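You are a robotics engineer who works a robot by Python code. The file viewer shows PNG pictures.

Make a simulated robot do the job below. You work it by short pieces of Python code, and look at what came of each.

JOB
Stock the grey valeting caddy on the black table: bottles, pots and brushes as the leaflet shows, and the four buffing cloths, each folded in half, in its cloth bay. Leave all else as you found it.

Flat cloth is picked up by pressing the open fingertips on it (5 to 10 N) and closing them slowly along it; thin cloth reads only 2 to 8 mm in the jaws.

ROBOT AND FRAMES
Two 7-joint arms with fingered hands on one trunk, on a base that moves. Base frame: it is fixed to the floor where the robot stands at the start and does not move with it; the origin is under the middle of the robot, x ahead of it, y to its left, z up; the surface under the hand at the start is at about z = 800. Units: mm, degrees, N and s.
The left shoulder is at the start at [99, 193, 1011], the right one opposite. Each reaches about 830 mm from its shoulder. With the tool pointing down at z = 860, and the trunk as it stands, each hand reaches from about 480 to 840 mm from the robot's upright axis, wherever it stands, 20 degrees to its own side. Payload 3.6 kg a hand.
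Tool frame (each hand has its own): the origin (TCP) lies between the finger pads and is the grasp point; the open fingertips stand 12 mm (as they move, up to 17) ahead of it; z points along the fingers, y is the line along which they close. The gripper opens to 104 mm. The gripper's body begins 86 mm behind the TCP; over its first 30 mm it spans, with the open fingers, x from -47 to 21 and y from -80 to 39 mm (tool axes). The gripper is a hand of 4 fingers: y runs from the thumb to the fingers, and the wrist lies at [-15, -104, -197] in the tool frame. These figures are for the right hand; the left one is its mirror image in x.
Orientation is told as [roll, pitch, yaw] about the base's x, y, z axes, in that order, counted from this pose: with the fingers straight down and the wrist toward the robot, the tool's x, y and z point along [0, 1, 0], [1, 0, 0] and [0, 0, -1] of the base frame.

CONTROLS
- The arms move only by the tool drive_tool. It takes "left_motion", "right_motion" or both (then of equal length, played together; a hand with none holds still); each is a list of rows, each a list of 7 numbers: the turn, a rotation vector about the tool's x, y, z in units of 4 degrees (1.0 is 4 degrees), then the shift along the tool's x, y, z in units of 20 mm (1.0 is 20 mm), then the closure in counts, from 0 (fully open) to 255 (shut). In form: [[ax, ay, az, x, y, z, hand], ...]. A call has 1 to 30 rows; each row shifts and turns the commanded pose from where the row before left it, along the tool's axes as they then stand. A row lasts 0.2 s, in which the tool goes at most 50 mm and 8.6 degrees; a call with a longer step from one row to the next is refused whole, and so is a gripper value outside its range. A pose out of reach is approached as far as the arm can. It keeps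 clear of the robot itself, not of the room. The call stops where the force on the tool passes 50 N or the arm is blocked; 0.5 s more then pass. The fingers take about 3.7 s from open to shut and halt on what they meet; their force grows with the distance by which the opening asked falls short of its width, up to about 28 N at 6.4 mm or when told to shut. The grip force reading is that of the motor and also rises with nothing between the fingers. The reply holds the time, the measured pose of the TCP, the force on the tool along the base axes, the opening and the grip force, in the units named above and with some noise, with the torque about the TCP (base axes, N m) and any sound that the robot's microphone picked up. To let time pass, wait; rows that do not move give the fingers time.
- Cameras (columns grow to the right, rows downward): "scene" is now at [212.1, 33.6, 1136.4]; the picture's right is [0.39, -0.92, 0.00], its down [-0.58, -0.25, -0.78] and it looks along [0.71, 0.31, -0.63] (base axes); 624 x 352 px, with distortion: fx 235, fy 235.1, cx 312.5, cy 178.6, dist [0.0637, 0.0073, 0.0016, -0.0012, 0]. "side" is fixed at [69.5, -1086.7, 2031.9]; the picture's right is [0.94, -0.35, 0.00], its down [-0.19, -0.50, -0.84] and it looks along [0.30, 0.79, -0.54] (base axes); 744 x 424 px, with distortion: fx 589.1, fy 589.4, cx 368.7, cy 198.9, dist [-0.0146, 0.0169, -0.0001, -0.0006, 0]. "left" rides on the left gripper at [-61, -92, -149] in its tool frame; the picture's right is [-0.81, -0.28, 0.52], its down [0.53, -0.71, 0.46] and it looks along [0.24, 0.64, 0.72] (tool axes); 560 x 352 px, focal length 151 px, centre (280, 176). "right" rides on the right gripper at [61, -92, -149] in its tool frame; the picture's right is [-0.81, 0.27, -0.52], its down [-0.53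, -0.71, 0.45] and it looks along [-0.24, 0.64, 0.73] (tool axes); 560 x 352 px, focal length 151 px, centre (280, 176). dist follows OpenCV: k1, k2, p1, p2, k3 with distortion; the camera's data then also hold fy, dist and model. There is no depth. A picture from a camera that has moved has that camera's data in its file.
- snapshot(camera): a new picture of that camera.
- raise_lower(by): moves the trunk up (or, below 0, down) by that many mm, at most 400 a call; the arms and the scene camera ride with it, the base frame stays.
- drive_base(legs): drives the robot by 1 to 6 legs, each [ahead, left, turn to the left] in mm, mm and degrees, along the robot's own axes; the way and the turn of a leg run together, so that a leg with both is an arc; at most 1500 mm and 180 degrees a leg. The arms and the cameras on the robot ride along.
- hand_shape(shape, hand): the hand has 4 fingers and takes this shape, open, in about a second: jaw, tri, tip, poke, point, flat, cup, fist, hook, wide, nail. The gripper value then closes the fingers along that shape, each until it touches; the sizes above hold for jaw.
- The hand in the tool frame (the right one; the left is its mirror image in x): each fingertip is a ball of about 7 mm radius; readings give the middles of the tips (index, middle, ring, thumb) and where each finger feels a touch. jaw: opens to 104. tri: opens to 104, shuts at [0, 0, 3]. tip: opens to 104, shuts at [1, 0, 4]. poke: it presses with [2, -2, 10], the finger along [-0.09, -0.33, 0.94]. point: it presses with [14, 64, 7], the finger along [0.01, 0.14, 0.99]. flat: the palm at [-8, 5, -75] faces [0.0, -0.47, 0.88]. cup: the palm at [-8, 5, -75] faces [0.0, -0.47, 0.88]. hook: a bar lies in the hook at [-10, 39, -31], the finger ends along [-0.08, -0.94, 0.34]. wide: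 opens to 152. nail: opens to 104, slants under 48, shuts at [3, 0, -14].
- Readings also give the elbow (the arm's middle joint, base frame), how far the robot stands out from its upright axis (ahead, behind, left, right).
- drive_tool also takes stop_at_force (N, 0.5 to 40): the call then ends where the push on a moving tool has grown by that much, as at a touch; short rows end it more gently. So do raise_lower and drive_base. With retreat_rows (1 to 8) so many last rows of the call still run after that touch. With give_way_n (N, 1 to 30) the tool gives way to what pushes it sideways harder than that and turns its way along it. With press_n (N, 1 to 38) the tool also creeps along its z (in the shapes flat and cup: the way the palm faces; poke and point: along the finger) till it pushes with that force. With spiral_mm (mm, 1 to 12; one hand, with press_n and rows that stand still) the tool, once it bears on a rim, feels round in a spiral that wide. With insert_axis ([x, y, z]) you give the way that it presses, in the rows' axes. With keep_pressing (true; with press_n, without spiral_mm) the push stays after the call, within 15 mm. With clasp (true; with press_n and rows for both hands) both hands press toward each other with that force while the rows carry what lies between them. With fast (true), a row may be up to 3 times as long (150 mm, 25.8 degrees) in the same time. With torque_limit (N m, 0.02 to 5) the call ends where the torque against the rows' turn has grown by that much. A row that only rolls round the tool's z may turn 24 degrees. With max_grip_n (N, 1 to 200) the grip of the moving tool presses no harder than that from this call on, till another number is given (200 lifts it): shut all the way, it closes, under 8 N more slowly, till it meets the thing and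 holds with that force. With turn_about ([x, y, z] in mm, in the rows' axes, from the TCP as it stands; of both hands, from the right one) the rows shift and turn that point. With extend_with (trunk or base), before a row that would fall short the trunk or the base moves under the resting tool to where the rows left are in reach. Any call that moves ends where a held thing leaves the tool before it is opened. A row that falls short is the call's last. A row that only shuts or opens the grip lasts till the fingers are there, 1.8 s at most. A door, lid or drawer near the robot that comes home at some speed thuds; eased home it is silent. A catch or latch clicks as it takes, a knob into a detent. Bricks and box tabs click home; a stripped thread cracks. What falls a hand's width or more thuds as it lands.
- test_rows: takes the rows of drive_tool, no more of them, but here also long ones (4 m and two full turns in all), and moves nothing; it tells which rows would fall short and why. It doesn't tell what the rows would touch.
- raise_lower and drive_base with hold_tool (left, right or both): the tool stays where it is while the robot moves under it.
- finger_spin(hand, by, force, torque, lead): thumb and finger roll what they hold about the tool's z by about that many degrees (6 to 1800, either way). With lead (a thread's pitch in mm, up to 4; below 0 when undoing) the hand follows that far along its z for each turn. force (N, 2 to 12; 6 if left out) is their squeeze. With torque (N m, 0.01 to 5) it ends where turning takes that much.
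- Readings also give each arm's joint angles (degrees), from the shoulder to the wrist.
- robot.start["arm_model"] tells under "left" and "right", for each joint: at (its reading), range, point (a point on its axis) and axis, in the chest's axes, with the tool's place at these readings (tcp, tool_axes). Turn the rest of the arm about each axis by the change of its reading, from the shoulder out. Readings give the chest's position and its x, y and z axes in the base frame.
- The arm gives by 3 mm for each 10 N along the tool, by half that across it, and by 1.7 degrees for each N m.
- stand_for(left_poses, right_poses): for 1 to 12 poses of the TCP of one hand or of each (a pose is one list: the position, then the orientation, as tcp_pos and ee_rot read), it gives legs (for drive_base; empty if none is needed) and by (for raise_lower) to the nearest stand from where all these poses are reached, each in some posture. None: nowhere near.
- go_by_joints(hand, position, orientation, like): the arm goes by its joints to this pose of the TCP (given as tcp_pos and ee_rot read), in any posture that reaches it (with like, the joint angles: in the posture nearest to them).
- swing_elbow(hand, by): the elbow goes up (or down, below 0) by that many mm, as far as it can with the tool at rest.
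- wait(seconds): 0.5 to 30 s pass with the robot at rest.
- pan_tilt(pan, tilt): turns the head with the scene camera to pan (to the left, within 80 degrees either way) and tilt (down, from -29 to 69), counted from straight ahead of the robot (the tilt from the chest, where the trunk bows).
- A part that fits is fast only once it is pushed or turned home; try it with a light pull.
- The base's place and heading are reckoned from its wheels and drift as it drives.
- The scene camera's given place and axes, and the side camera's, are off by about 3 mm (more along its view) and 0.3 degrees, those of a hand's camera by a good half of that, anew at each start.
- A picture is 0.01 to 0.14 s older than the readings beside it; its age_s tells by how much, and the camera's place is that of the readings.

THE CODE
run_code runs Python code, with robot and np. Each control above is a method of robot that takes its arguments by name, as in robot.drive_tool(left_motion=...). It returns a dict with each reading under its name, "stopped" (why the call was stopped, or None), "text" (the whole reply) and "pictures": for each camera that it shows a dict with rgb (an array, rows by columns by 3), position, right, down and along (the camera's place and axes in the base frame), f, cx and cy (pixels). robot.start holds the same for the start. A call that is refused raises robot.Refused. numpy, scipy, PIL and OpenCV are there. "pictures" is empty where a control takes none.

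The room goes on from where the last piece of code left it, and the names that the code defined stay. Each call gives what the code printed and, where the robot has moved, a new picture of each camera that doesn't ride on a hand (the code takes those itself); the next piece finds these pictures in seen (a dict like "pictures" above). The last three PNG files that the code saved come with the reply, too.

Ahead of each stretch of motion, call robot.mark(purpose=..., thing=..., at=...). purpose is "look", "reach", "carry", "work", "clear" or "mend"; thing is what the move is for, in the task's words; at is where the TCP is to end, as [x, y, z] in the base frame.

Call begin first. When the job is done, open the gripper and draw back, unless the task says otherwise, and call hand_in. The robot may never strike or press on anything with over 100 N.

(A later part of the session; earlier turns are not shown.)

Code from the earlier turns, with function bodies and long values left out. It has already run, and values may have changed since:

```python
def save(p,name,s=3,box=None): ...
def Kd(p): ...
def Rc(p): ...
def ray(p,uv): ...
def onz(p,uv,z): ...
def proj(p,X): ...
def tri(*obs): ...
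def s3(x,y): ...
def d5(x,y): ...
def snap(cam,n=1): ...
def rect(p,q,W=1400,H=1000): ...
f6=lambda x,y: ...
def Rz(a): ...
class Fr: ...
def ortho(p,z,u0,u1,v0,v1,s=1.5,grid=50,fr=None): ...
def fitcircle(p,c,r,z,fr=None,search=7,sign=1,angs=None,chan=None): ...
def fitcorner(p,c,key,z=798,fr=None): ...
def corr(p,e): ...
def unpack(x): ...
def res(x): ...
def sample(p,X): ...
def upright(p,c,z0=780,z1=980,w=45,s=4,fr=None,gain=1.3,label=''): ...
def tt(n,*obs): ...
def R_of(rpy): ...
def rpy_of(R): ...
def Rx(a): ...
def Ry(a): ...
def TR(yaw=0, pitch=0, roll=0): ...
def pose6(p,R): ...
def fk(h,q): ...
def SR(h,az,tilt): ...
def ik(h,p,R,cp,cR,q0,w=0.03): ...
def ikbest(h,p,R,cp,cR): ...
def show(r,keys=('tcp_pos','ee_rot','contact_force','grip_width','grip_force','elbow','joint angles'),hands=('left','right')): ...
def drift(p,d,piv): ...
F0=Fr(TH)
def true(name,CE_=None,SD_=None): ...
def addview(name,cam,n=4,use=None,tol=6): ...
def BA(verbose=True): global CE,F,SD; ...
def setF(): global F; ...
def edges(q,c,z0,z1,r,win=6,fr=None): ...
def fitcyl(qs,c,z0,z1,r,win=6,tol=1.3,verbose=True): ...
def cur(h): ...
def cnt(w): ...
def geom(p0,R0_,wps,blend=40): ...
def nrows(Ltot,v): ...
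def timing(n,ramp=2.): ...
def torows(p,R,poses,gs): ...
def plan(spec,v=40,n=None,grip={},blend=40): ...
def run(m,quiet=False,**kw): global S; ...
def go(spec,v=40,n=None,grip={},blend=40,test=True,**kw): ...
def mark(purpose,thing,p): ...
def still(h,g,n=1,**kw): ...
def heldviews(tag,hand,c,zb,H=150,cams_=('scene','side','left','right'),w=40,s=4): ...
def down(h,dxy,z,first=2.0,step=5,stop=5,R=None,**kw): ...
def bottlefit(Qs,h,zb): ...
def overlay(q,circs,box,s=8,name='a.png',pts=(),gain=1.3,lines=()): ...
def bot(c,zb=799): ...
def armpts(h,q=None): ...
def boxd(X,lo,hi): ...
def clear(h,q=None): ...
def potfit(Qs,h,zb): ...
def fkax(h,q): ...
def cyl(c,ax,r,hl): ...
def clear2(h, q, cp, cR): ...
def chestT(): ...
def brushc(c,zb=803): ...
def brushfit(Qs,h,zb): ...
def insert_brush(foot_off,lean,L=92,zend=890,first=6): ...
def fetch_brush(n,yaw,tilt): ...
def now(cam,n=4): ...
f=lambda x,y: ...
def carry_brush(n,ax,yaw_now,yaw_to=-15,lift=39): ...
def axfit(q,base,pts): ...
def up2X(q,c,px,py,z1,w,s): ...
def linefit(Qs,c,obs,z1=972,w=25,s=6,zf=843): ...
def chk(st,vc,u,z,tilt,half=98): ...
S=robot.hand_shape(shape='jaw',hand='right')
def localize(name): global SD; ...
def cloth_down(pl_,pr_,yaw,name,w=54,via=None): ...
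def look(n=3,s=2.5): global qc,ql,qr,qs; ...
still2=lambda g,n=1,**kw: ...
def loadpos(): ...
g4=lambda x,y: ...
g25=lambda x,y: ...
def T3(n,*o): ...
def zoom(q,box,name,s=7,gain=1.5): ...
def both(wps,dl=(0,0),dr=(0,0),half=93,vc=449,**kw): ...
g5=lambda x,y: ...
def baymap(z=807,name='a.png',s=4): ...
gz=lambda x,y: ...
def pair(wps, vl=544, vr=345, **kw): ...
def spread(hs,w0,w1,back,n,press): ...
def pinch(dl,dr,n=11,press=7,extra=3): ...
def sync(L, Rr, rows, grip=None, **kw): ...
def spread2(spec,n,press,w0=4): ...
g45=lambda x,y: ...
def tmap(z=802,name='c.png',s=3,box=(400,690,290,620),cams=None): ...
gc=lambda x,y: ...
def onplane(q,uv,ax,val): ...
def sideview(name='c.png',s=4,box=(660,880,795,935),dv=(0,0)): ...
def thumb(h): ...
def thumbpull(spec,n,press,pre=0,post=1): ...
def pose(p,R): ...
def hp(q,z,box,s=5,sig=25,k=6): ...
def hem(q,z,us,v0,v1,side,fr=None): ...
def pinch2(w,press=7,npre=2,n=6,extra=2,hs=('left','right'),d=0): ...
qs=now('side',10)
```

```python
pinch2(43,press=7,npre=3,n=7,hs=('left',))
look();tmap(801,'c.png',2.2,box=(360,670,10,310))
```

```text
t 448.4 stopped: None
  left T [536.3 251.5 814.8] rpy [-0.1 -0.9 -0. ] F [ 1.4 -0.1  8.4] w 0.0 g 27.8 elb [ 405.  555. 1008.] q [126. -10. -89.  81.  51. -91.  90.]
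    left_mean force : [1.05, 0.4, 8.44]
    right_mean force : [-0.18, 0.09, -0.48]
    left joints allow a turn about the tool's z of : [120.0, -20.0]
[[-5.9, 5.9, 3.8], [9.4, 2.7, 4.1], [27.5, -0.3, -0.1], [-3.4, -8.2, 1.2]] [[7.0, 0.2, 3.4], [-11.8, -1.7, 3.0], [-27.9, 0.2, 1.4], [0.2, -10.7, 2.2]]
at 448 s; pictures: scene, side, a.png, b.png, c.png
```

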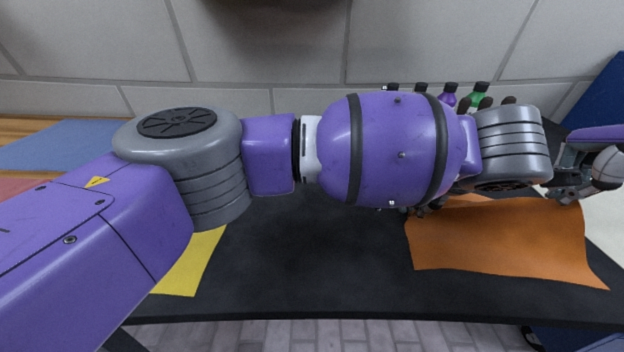

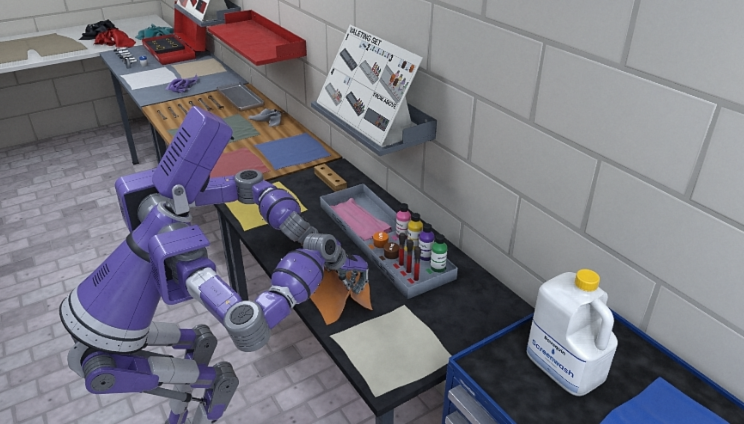

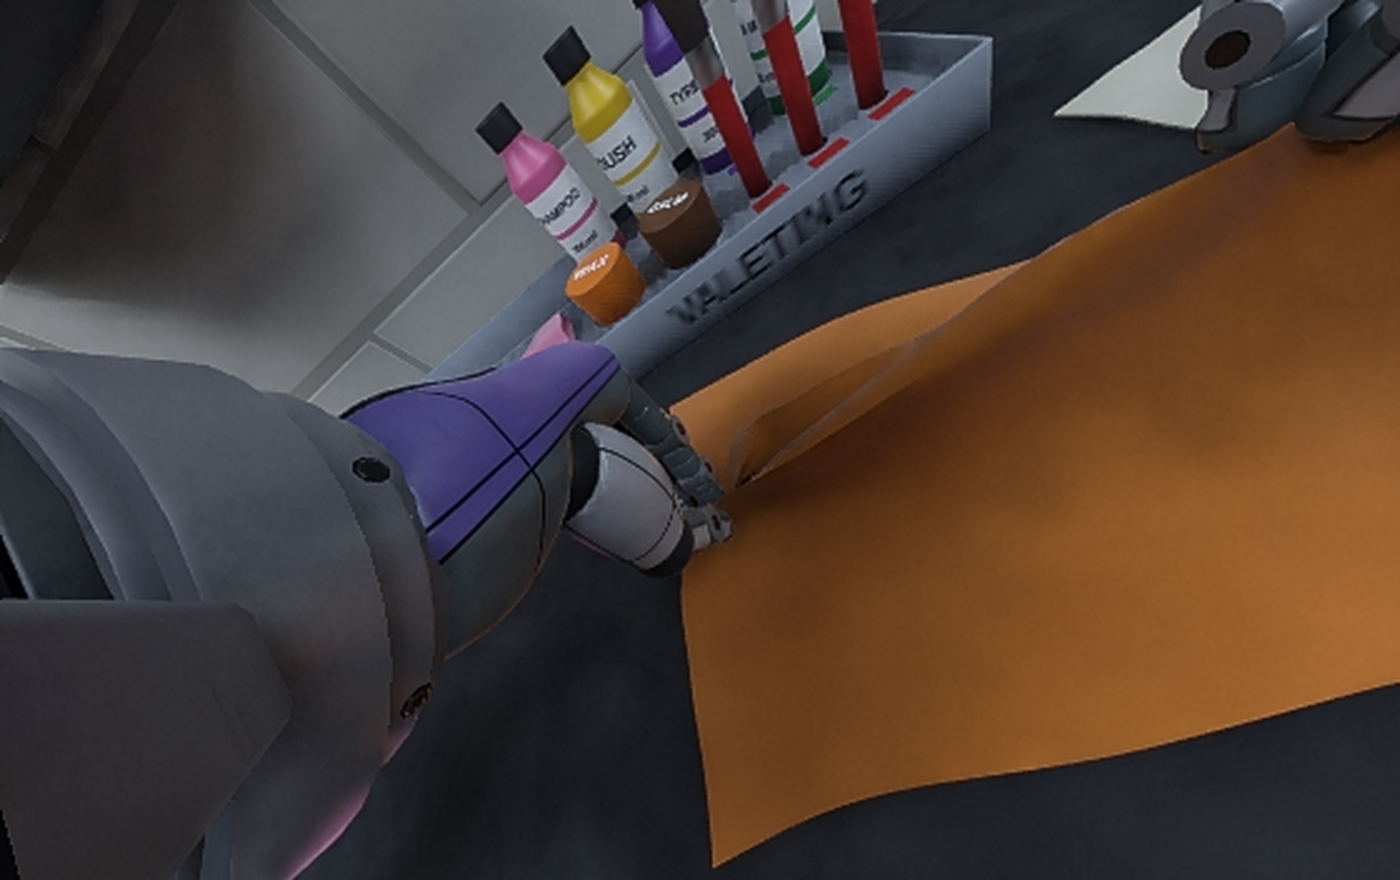

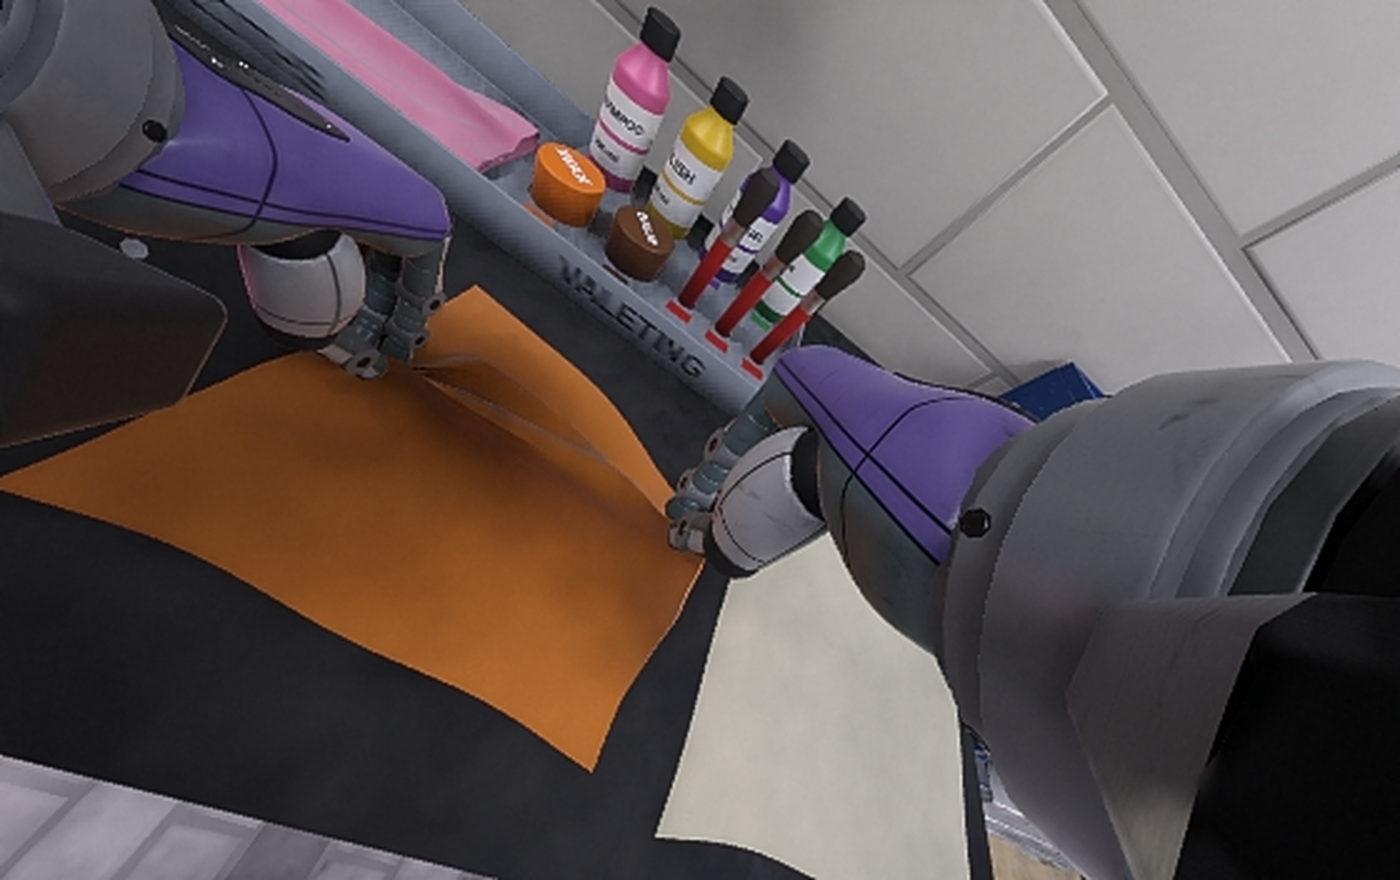

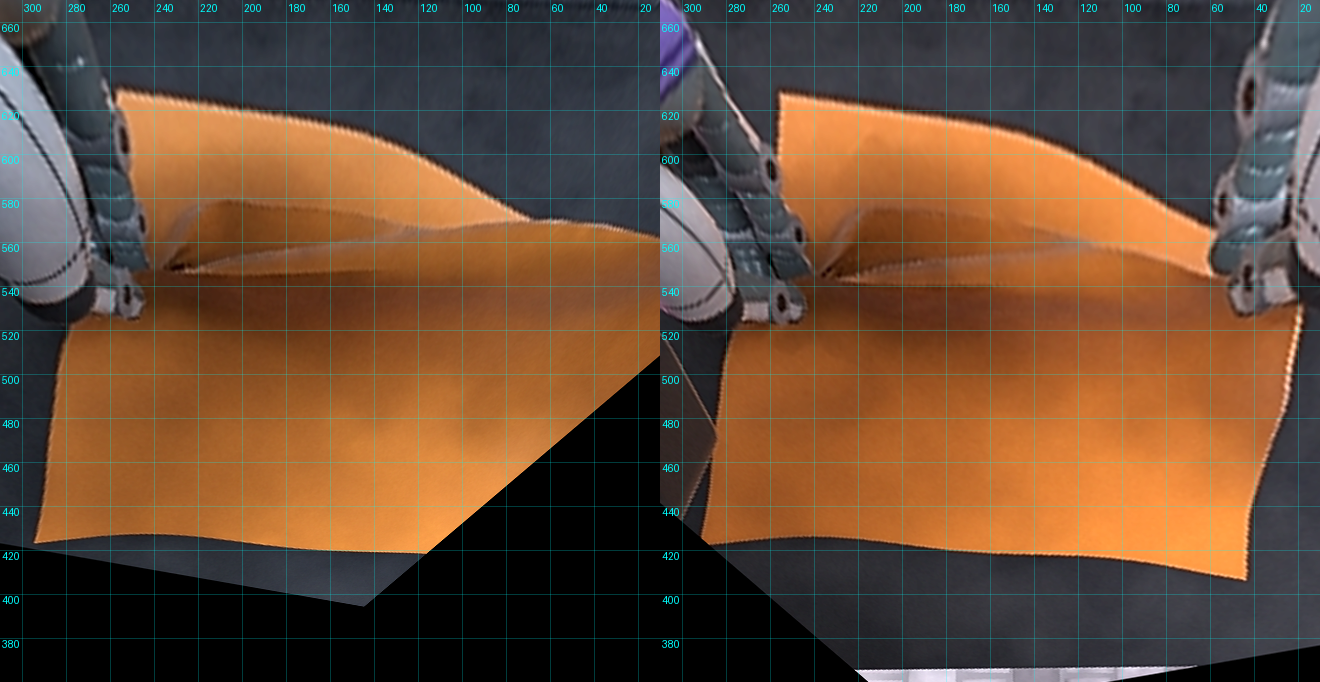

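```python
mark('carry','orange buffing cloth',(580,543,965))
sync([((535,254,845),0.5),((530,262,925),0),((545,400,962),0),((580,543,965),0)],[((513,68,885),0),((526,70,930),0),((545,207,962),0),((580,350,965),0)],[4,5,6,6])
look()
qc=now('scene',8);zoom(qc,(220,90,410,220),'c.png',7,1.4)
```

```text
t 453.1 stopped: None
  left T [580.2 542.8 960.8] rpy [-0.1  0.4 -0.1] F [-0.7 -1.3 -0.2] w 0.0 g 28.1 elb [ 354.  810. 1086.] q [142.  38. -82. 106.  73. -89.  66.]
  right T [581.2 349.2 965.6] rpy [ 0.2 -0.1  0.1] F [-0.2  0.5 -0.4] w 0.0 g 27.8 elb [ 365.   84. 1065.] q [ 137.   38.  -74.  106. -111.   94. -115.]
    left joints allow a turn about the tool's z of : [130.0, -120.0]
    right joints allow a turn about the tool's z of : [120.0, -40.0]
at 454 s; pictures: scene, side, a.png, b.png, c.png
```

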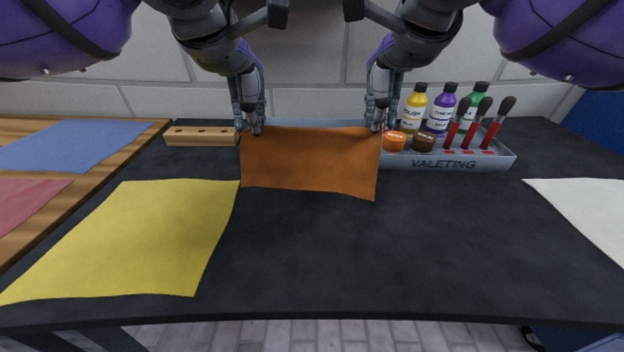

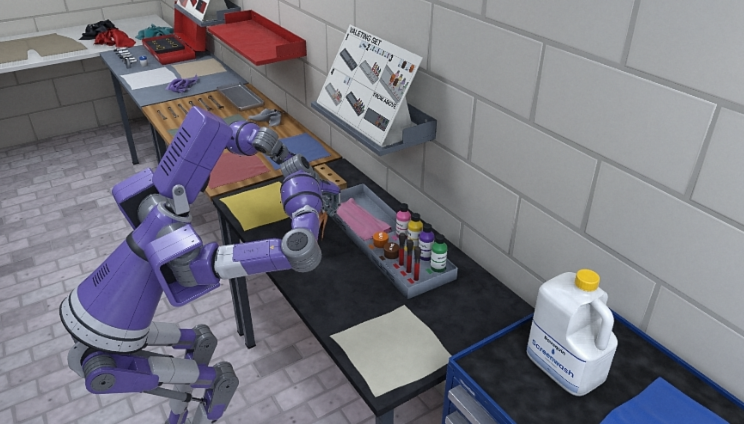

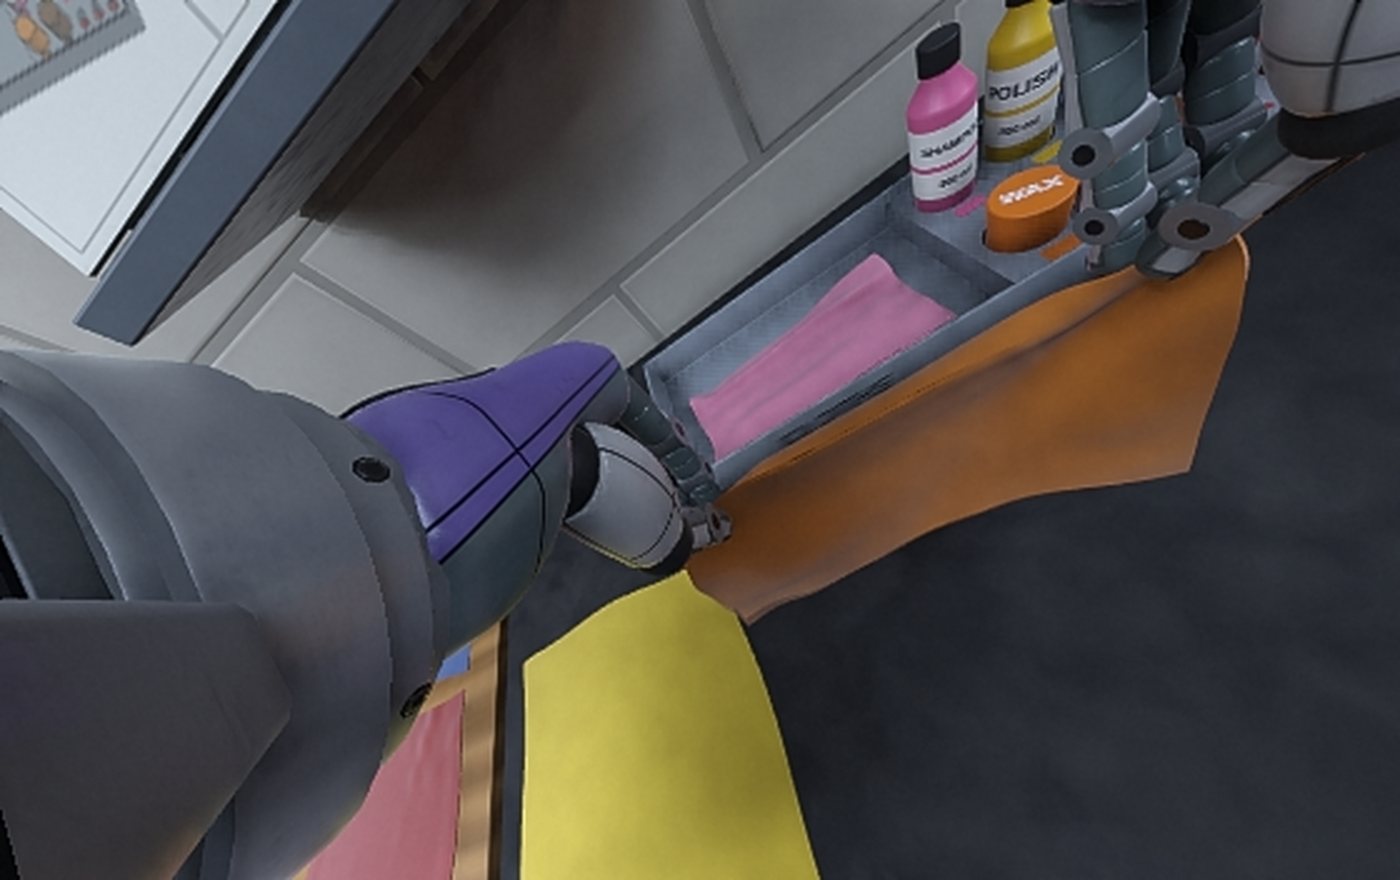

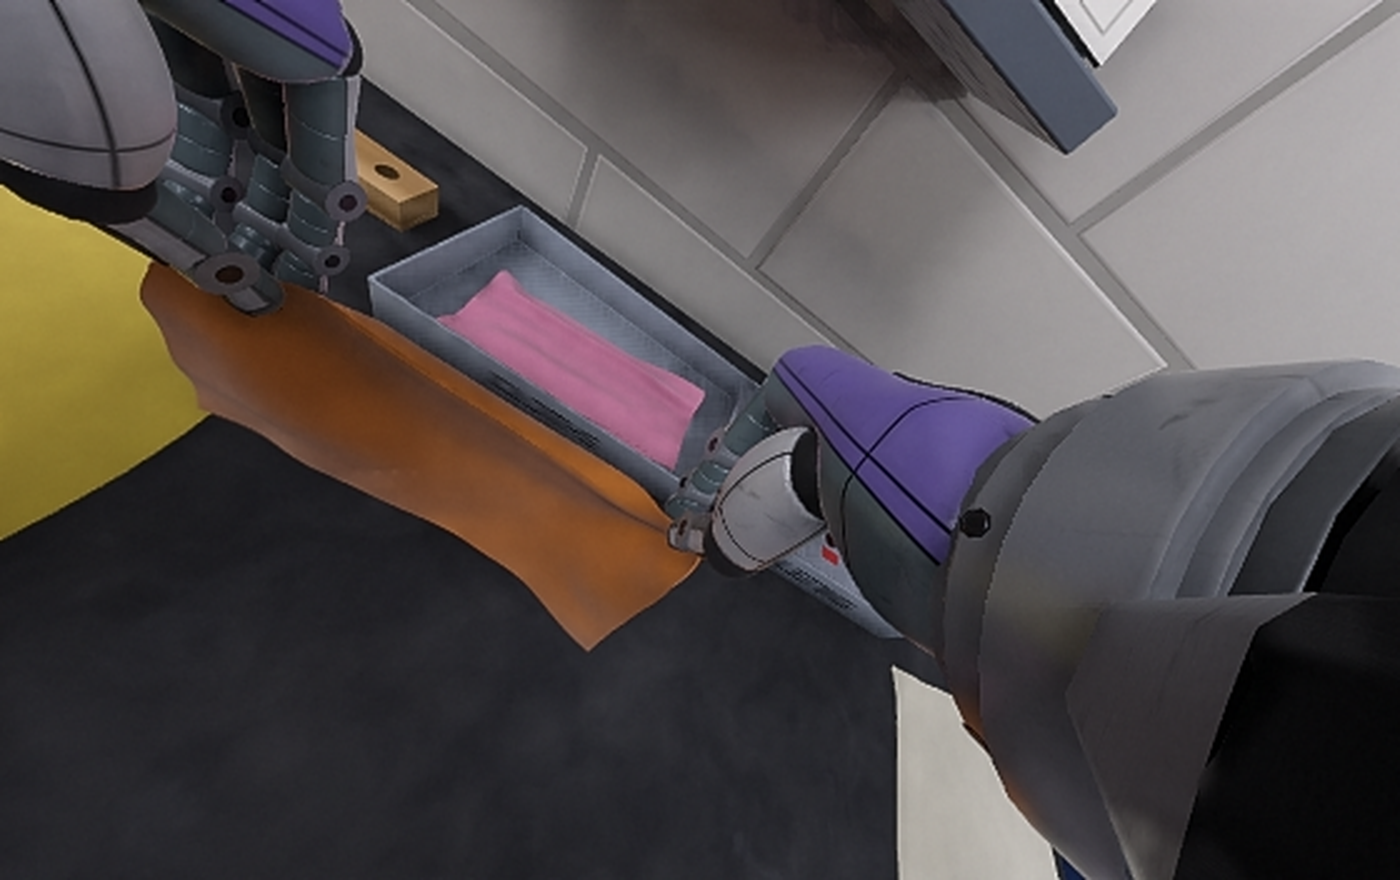

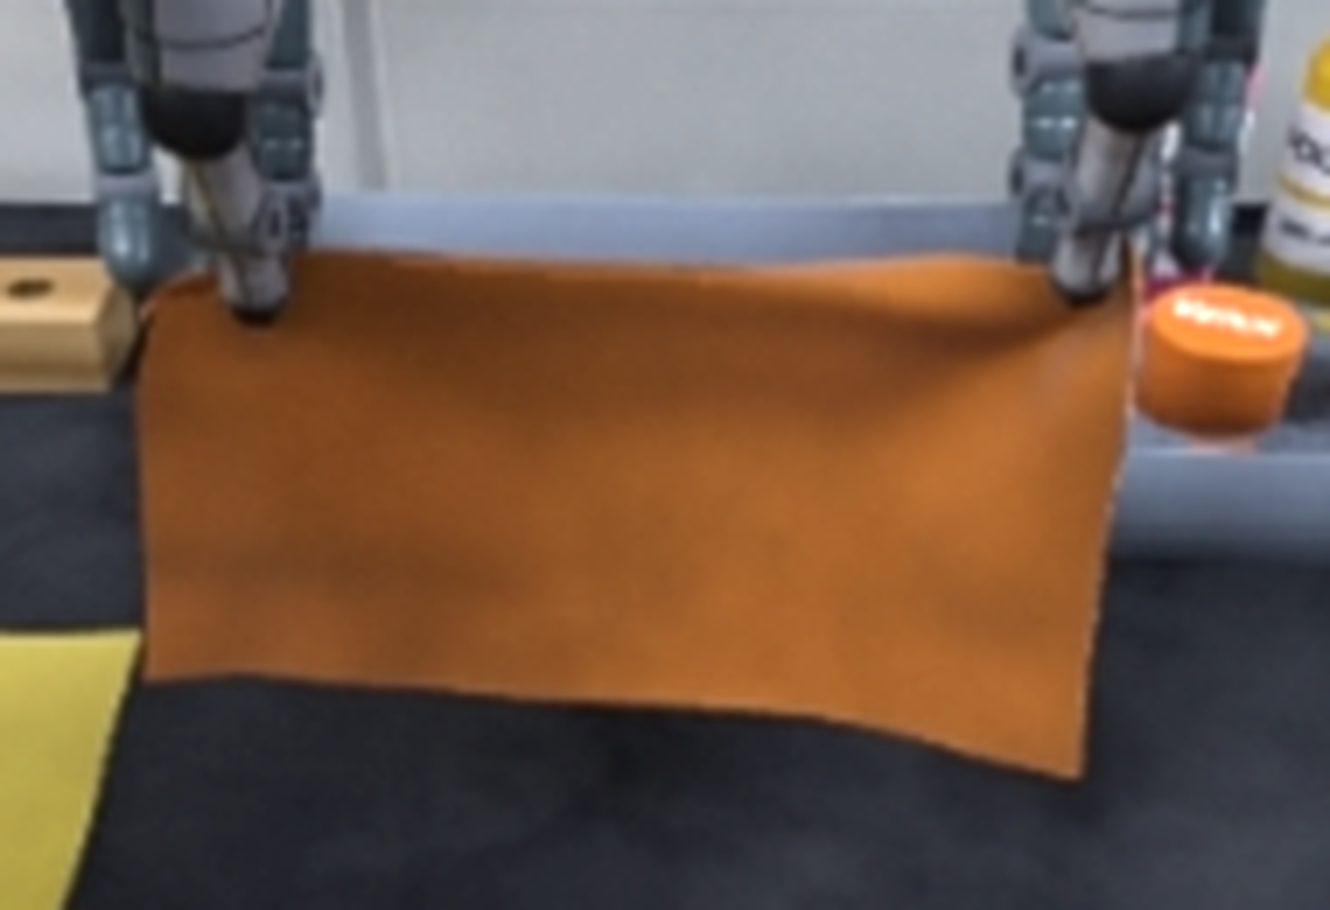

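```python
ql=now('left',6);qr=now('right',6)
T3('NL',(qc,(220+148/7,90+680/7)),(ql,(748/2.5,624/2.5)),(qr,(203/2.5,408/2.5)))
T3('NR',(qc,(220+1080/7,90+780/7)),(ql,(1190/2.5,470/2.5)),(qr,(588/2.5,651/2.5)))
qs=now('side',12);zoom(qs,(285,170,365,260),'c.png',11,1.4)
for nm,P in(('Rpinch',(581,322,958)),('R125',(581,322,835)),('Lpinch',(581,570,955)),('L125',(581,570,830))):
    print(nm,(proj(qs,F0.b(P))[0]-[285,170])*11)
```

```text
NL [555.5 582.4 847.2] [array([-0.6,  0.1]), array([ 0.8, -1. ]), array([-1.4, -0.1])]
NR [529.7 335.9 836.9] [array([0.4, 0.1]), array([ 0.4, -0.1]), array([-0.5, -0.4])]
Rpinch [498.9 501.1]
R125 [514.  835.5]
Lpinch [125.7 141.2]
L125 [151.5 463.9]
at 454 s; pictures: c.png
```

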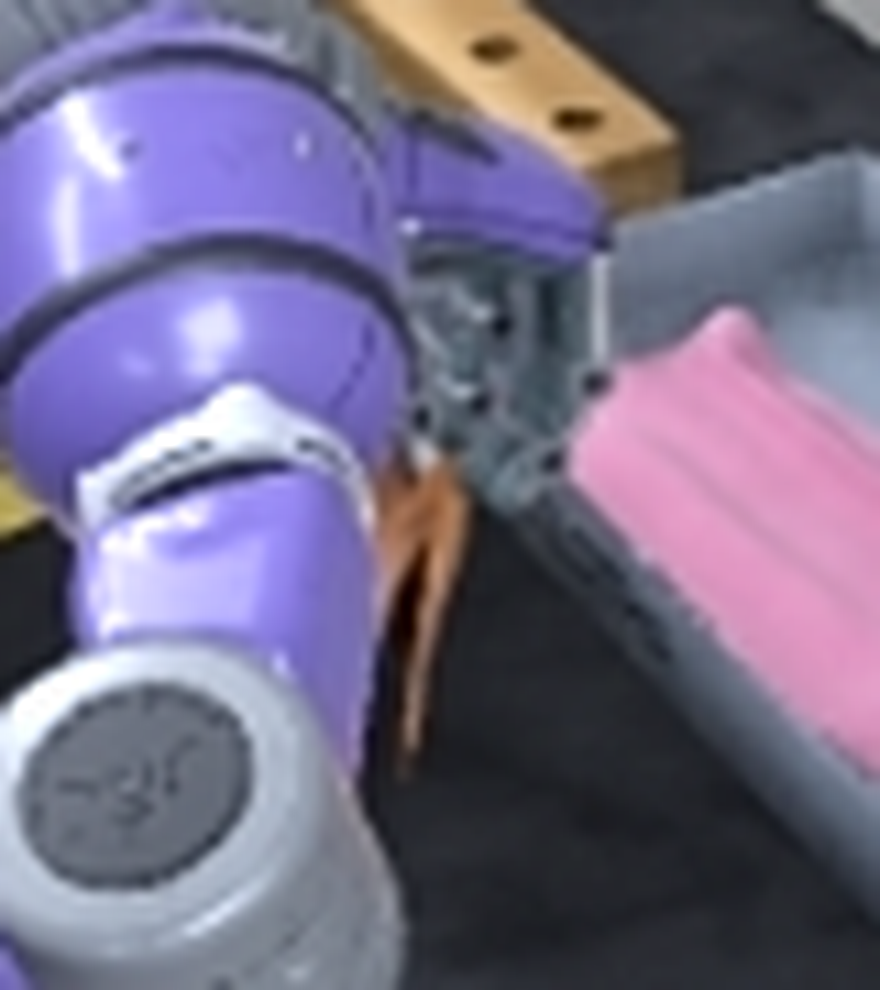

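```python
mark('carry','orange buffing cloth',(820,541,832))
W=[((660,982),0),((720,975),0),((733,942),1),((782,888),5),((812,850),7)]
sync([((u,541,z),t) for (u,z),t in W],[((u+3,347,z),t) for (u,z),t in W],[4,4,4,5,5])
look();baymap(810,'c.png',3)
```

```text
t 459.2 stopped: None
  left T [811.9 540.4 850.1] rpy [ 0.1 -7.   0.1] F [-0.6 -1.7  0.1] w 0.0 g 27.6 elb [ 415.  661. 1018.] q [128.   9. -85.  37.  64. -55.  34.]
  right T [814.3 346.  849.5] rpy [-0.1 -7.1 -0.1] F [-0.7  1.2 -0.1] w 0.0 g 28.2 elb [ 417.  226. 1011.] q [ 126.   11.  -80.   38. -121.   56. -147.]
    left joints allow a turn about the tool's z of : [20.0, -20.0]
    right joints allow a turn about the tool's z of : [30.0, -10.0]
at 459 s; pictures: scene, side, a.png, b.png, c.png
```

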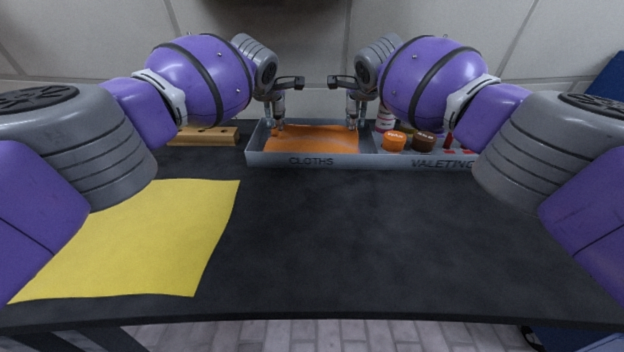

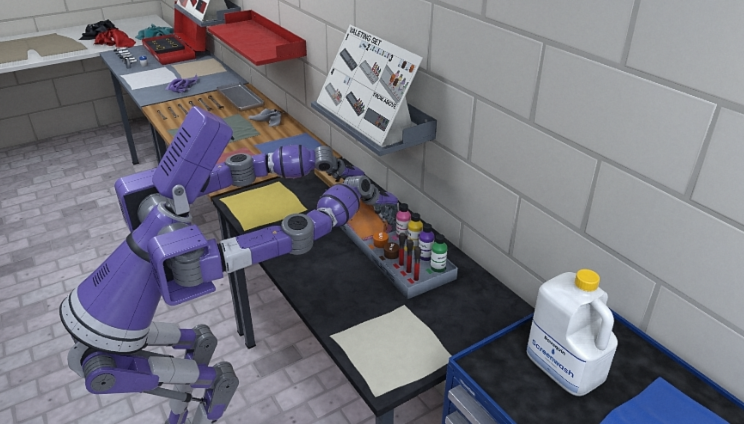

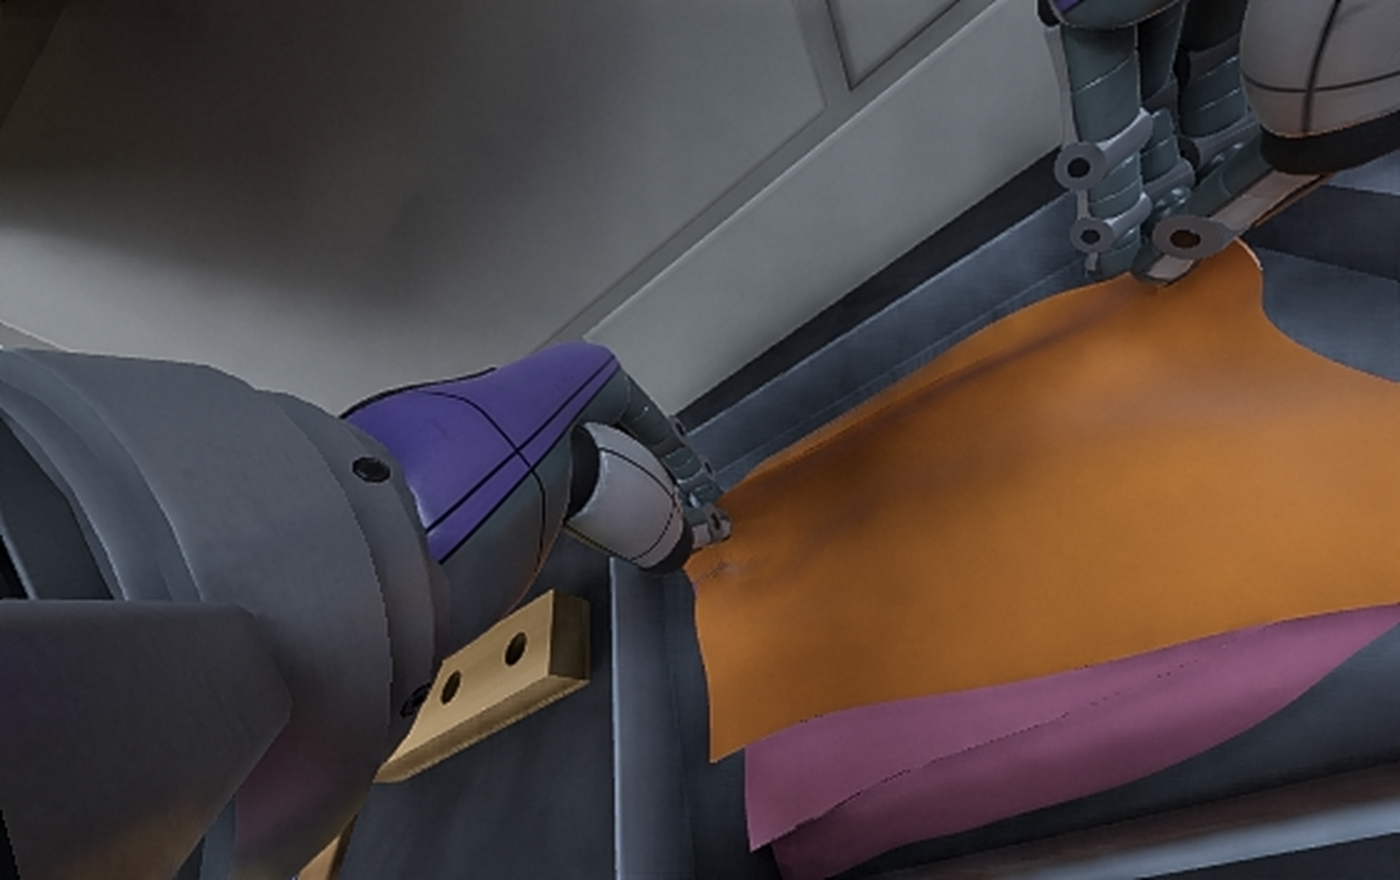

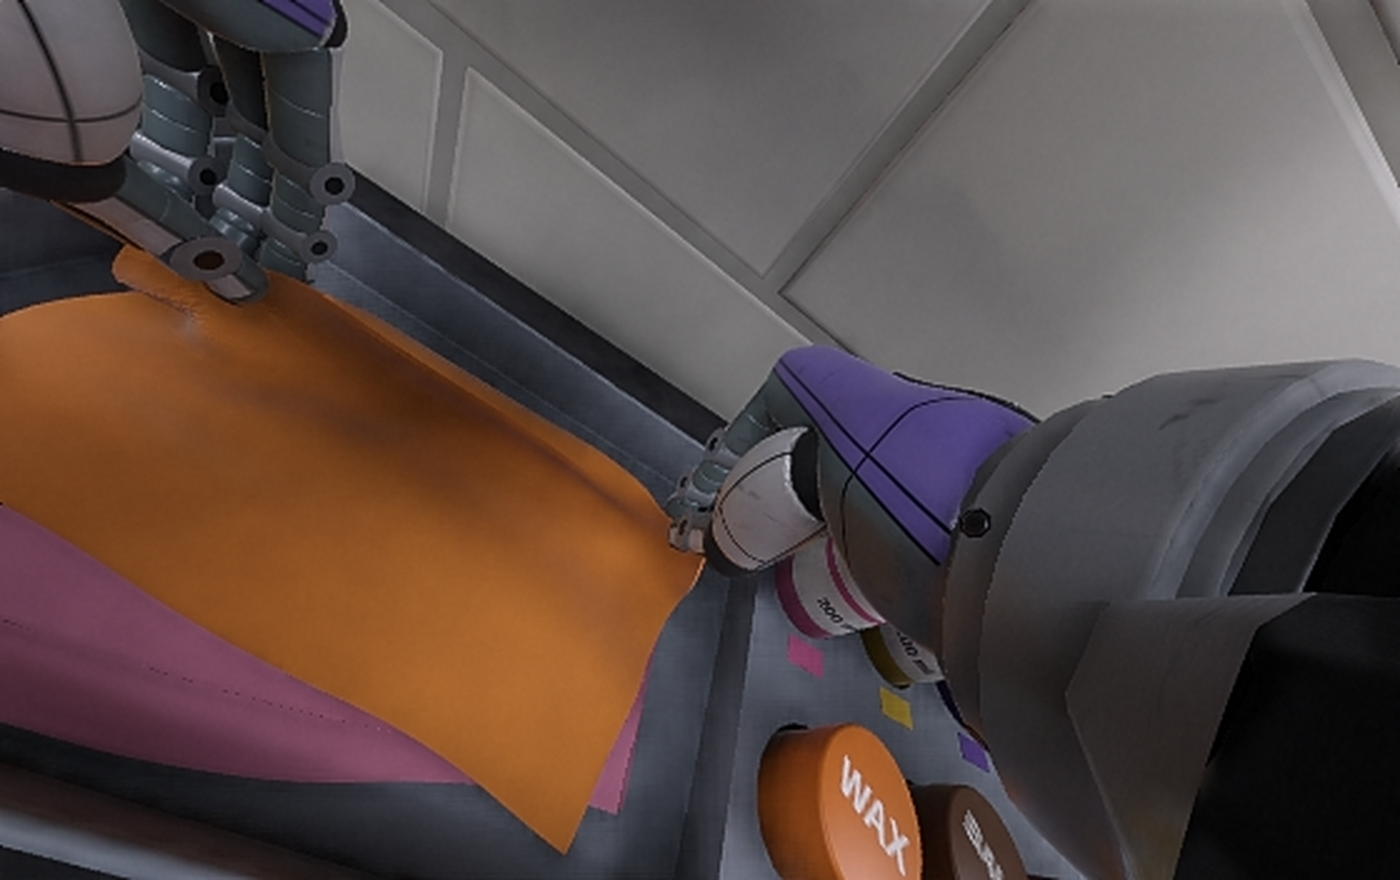

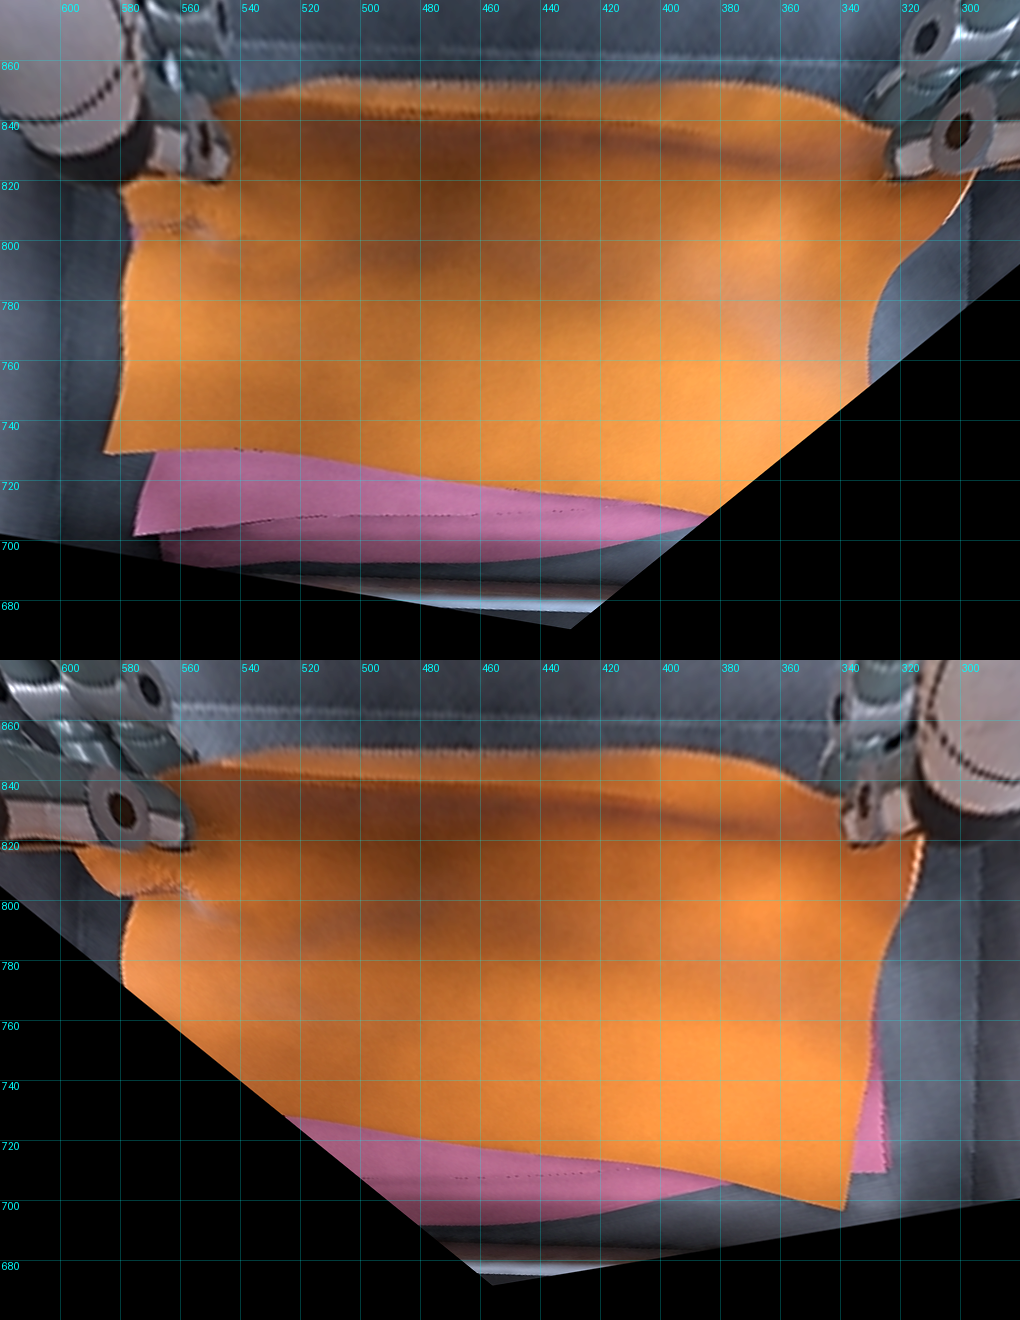

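```python
qs=now('side',12);zoom(qs,(330,180,410,260),'c.png',12,1.4)
ql=now('left',8);qr=now('right',8)
zoom(ql,(250,200,350,320),'a.png',9,2.2);zoom(qr,(200,200,310,350),'b.png',7,2.2)
```

```text
at 459 s; pictures: c.png, a.png, b.png
```

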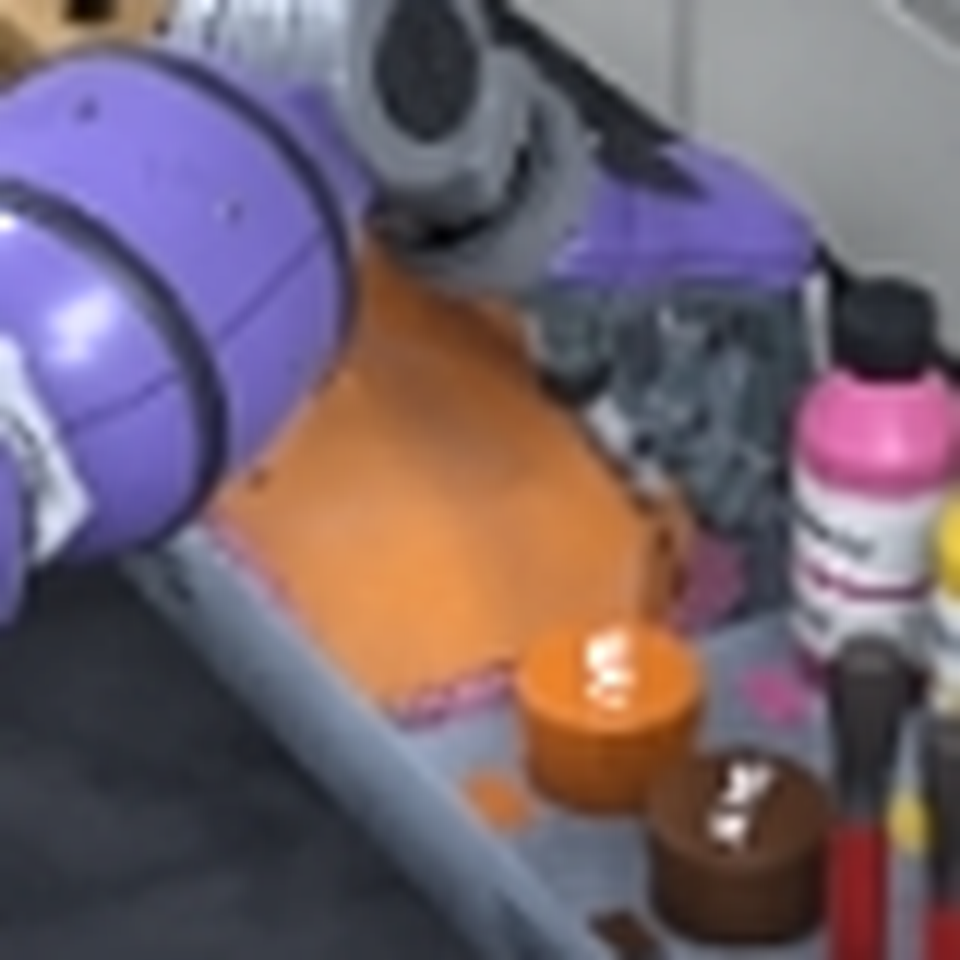

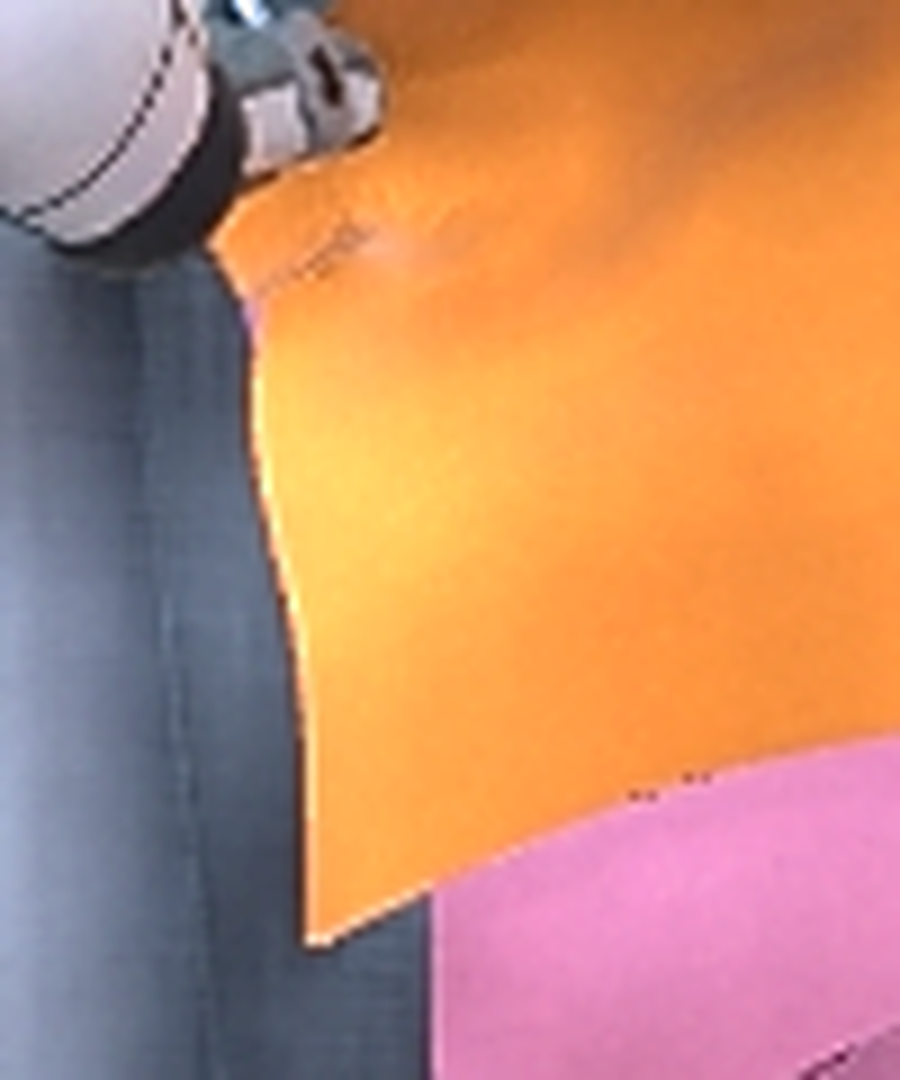

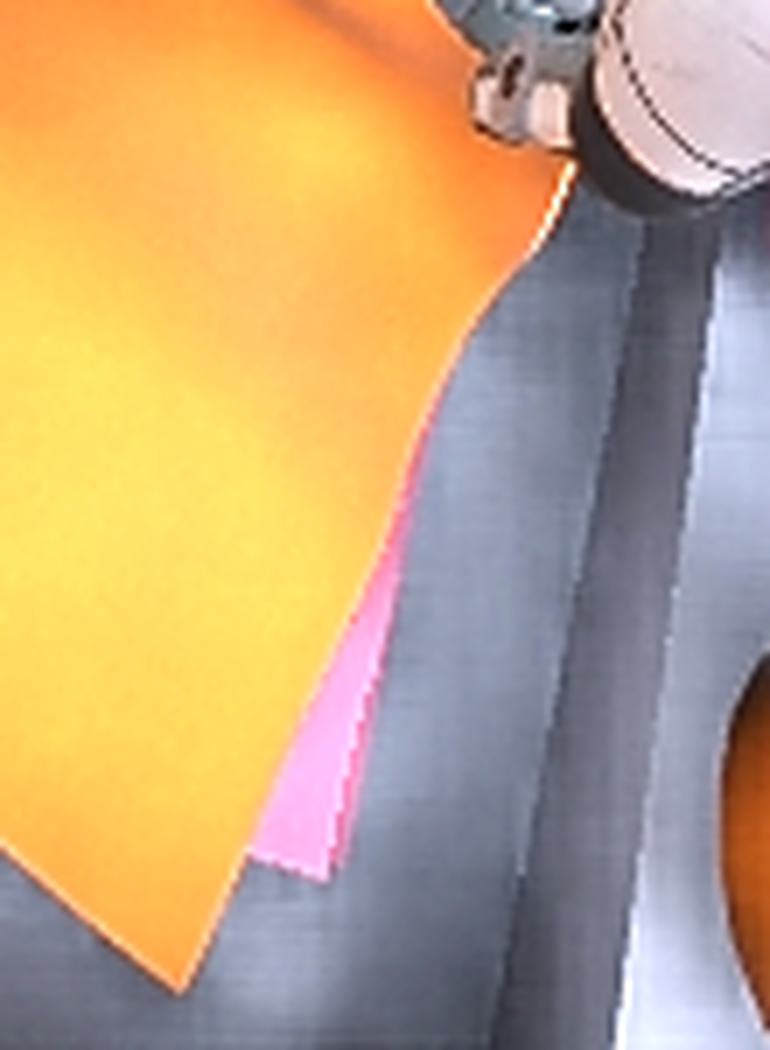

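```python
sync([((826,540,832),11),((826,540,830),11),((824,540,836),11),((790,543,885),8),((735,548,925),4)],
     [((826,347,833),11),((826,347,831),11),((823,347,837),11),((790,347,885),8),((735,345,925),4)],[4,3,4,4,4],
     grip={h:([0,5,10,12,19],[255,255,cnt(16),cnt(16),cnt(43)]) for h in('left','right')})
look();baymap(813,'c.png',3)
```

```text
t 464.1 stopped: None
  left T [735.  548.5 925.1] rpy [ 0.  -4.3  0.1] F [-0.5 -0.2 -0.1] w 43.2 g 0.1 elb [ 395.  741. 1058.] q [136.  24. -85.  68.  65. -71.  47.]
  right T [735.1 345.3 925.1] rpy [-0.3 -4.  -0. ] F [-0.1 -0.3 -0.4] w 41.2 g 0.0 elb [ 400.  152. 1047.] q [ 133.   24.  -80.   69. -119.   75. -134.]
    left joints allow a turn about the tool's z of : [60.0, -60.0]
    right joints allow a turn about the tool's z of : [60.0, -20.0]
at 464 s; pictures: scene, side, a.png, b.png, c.png
```

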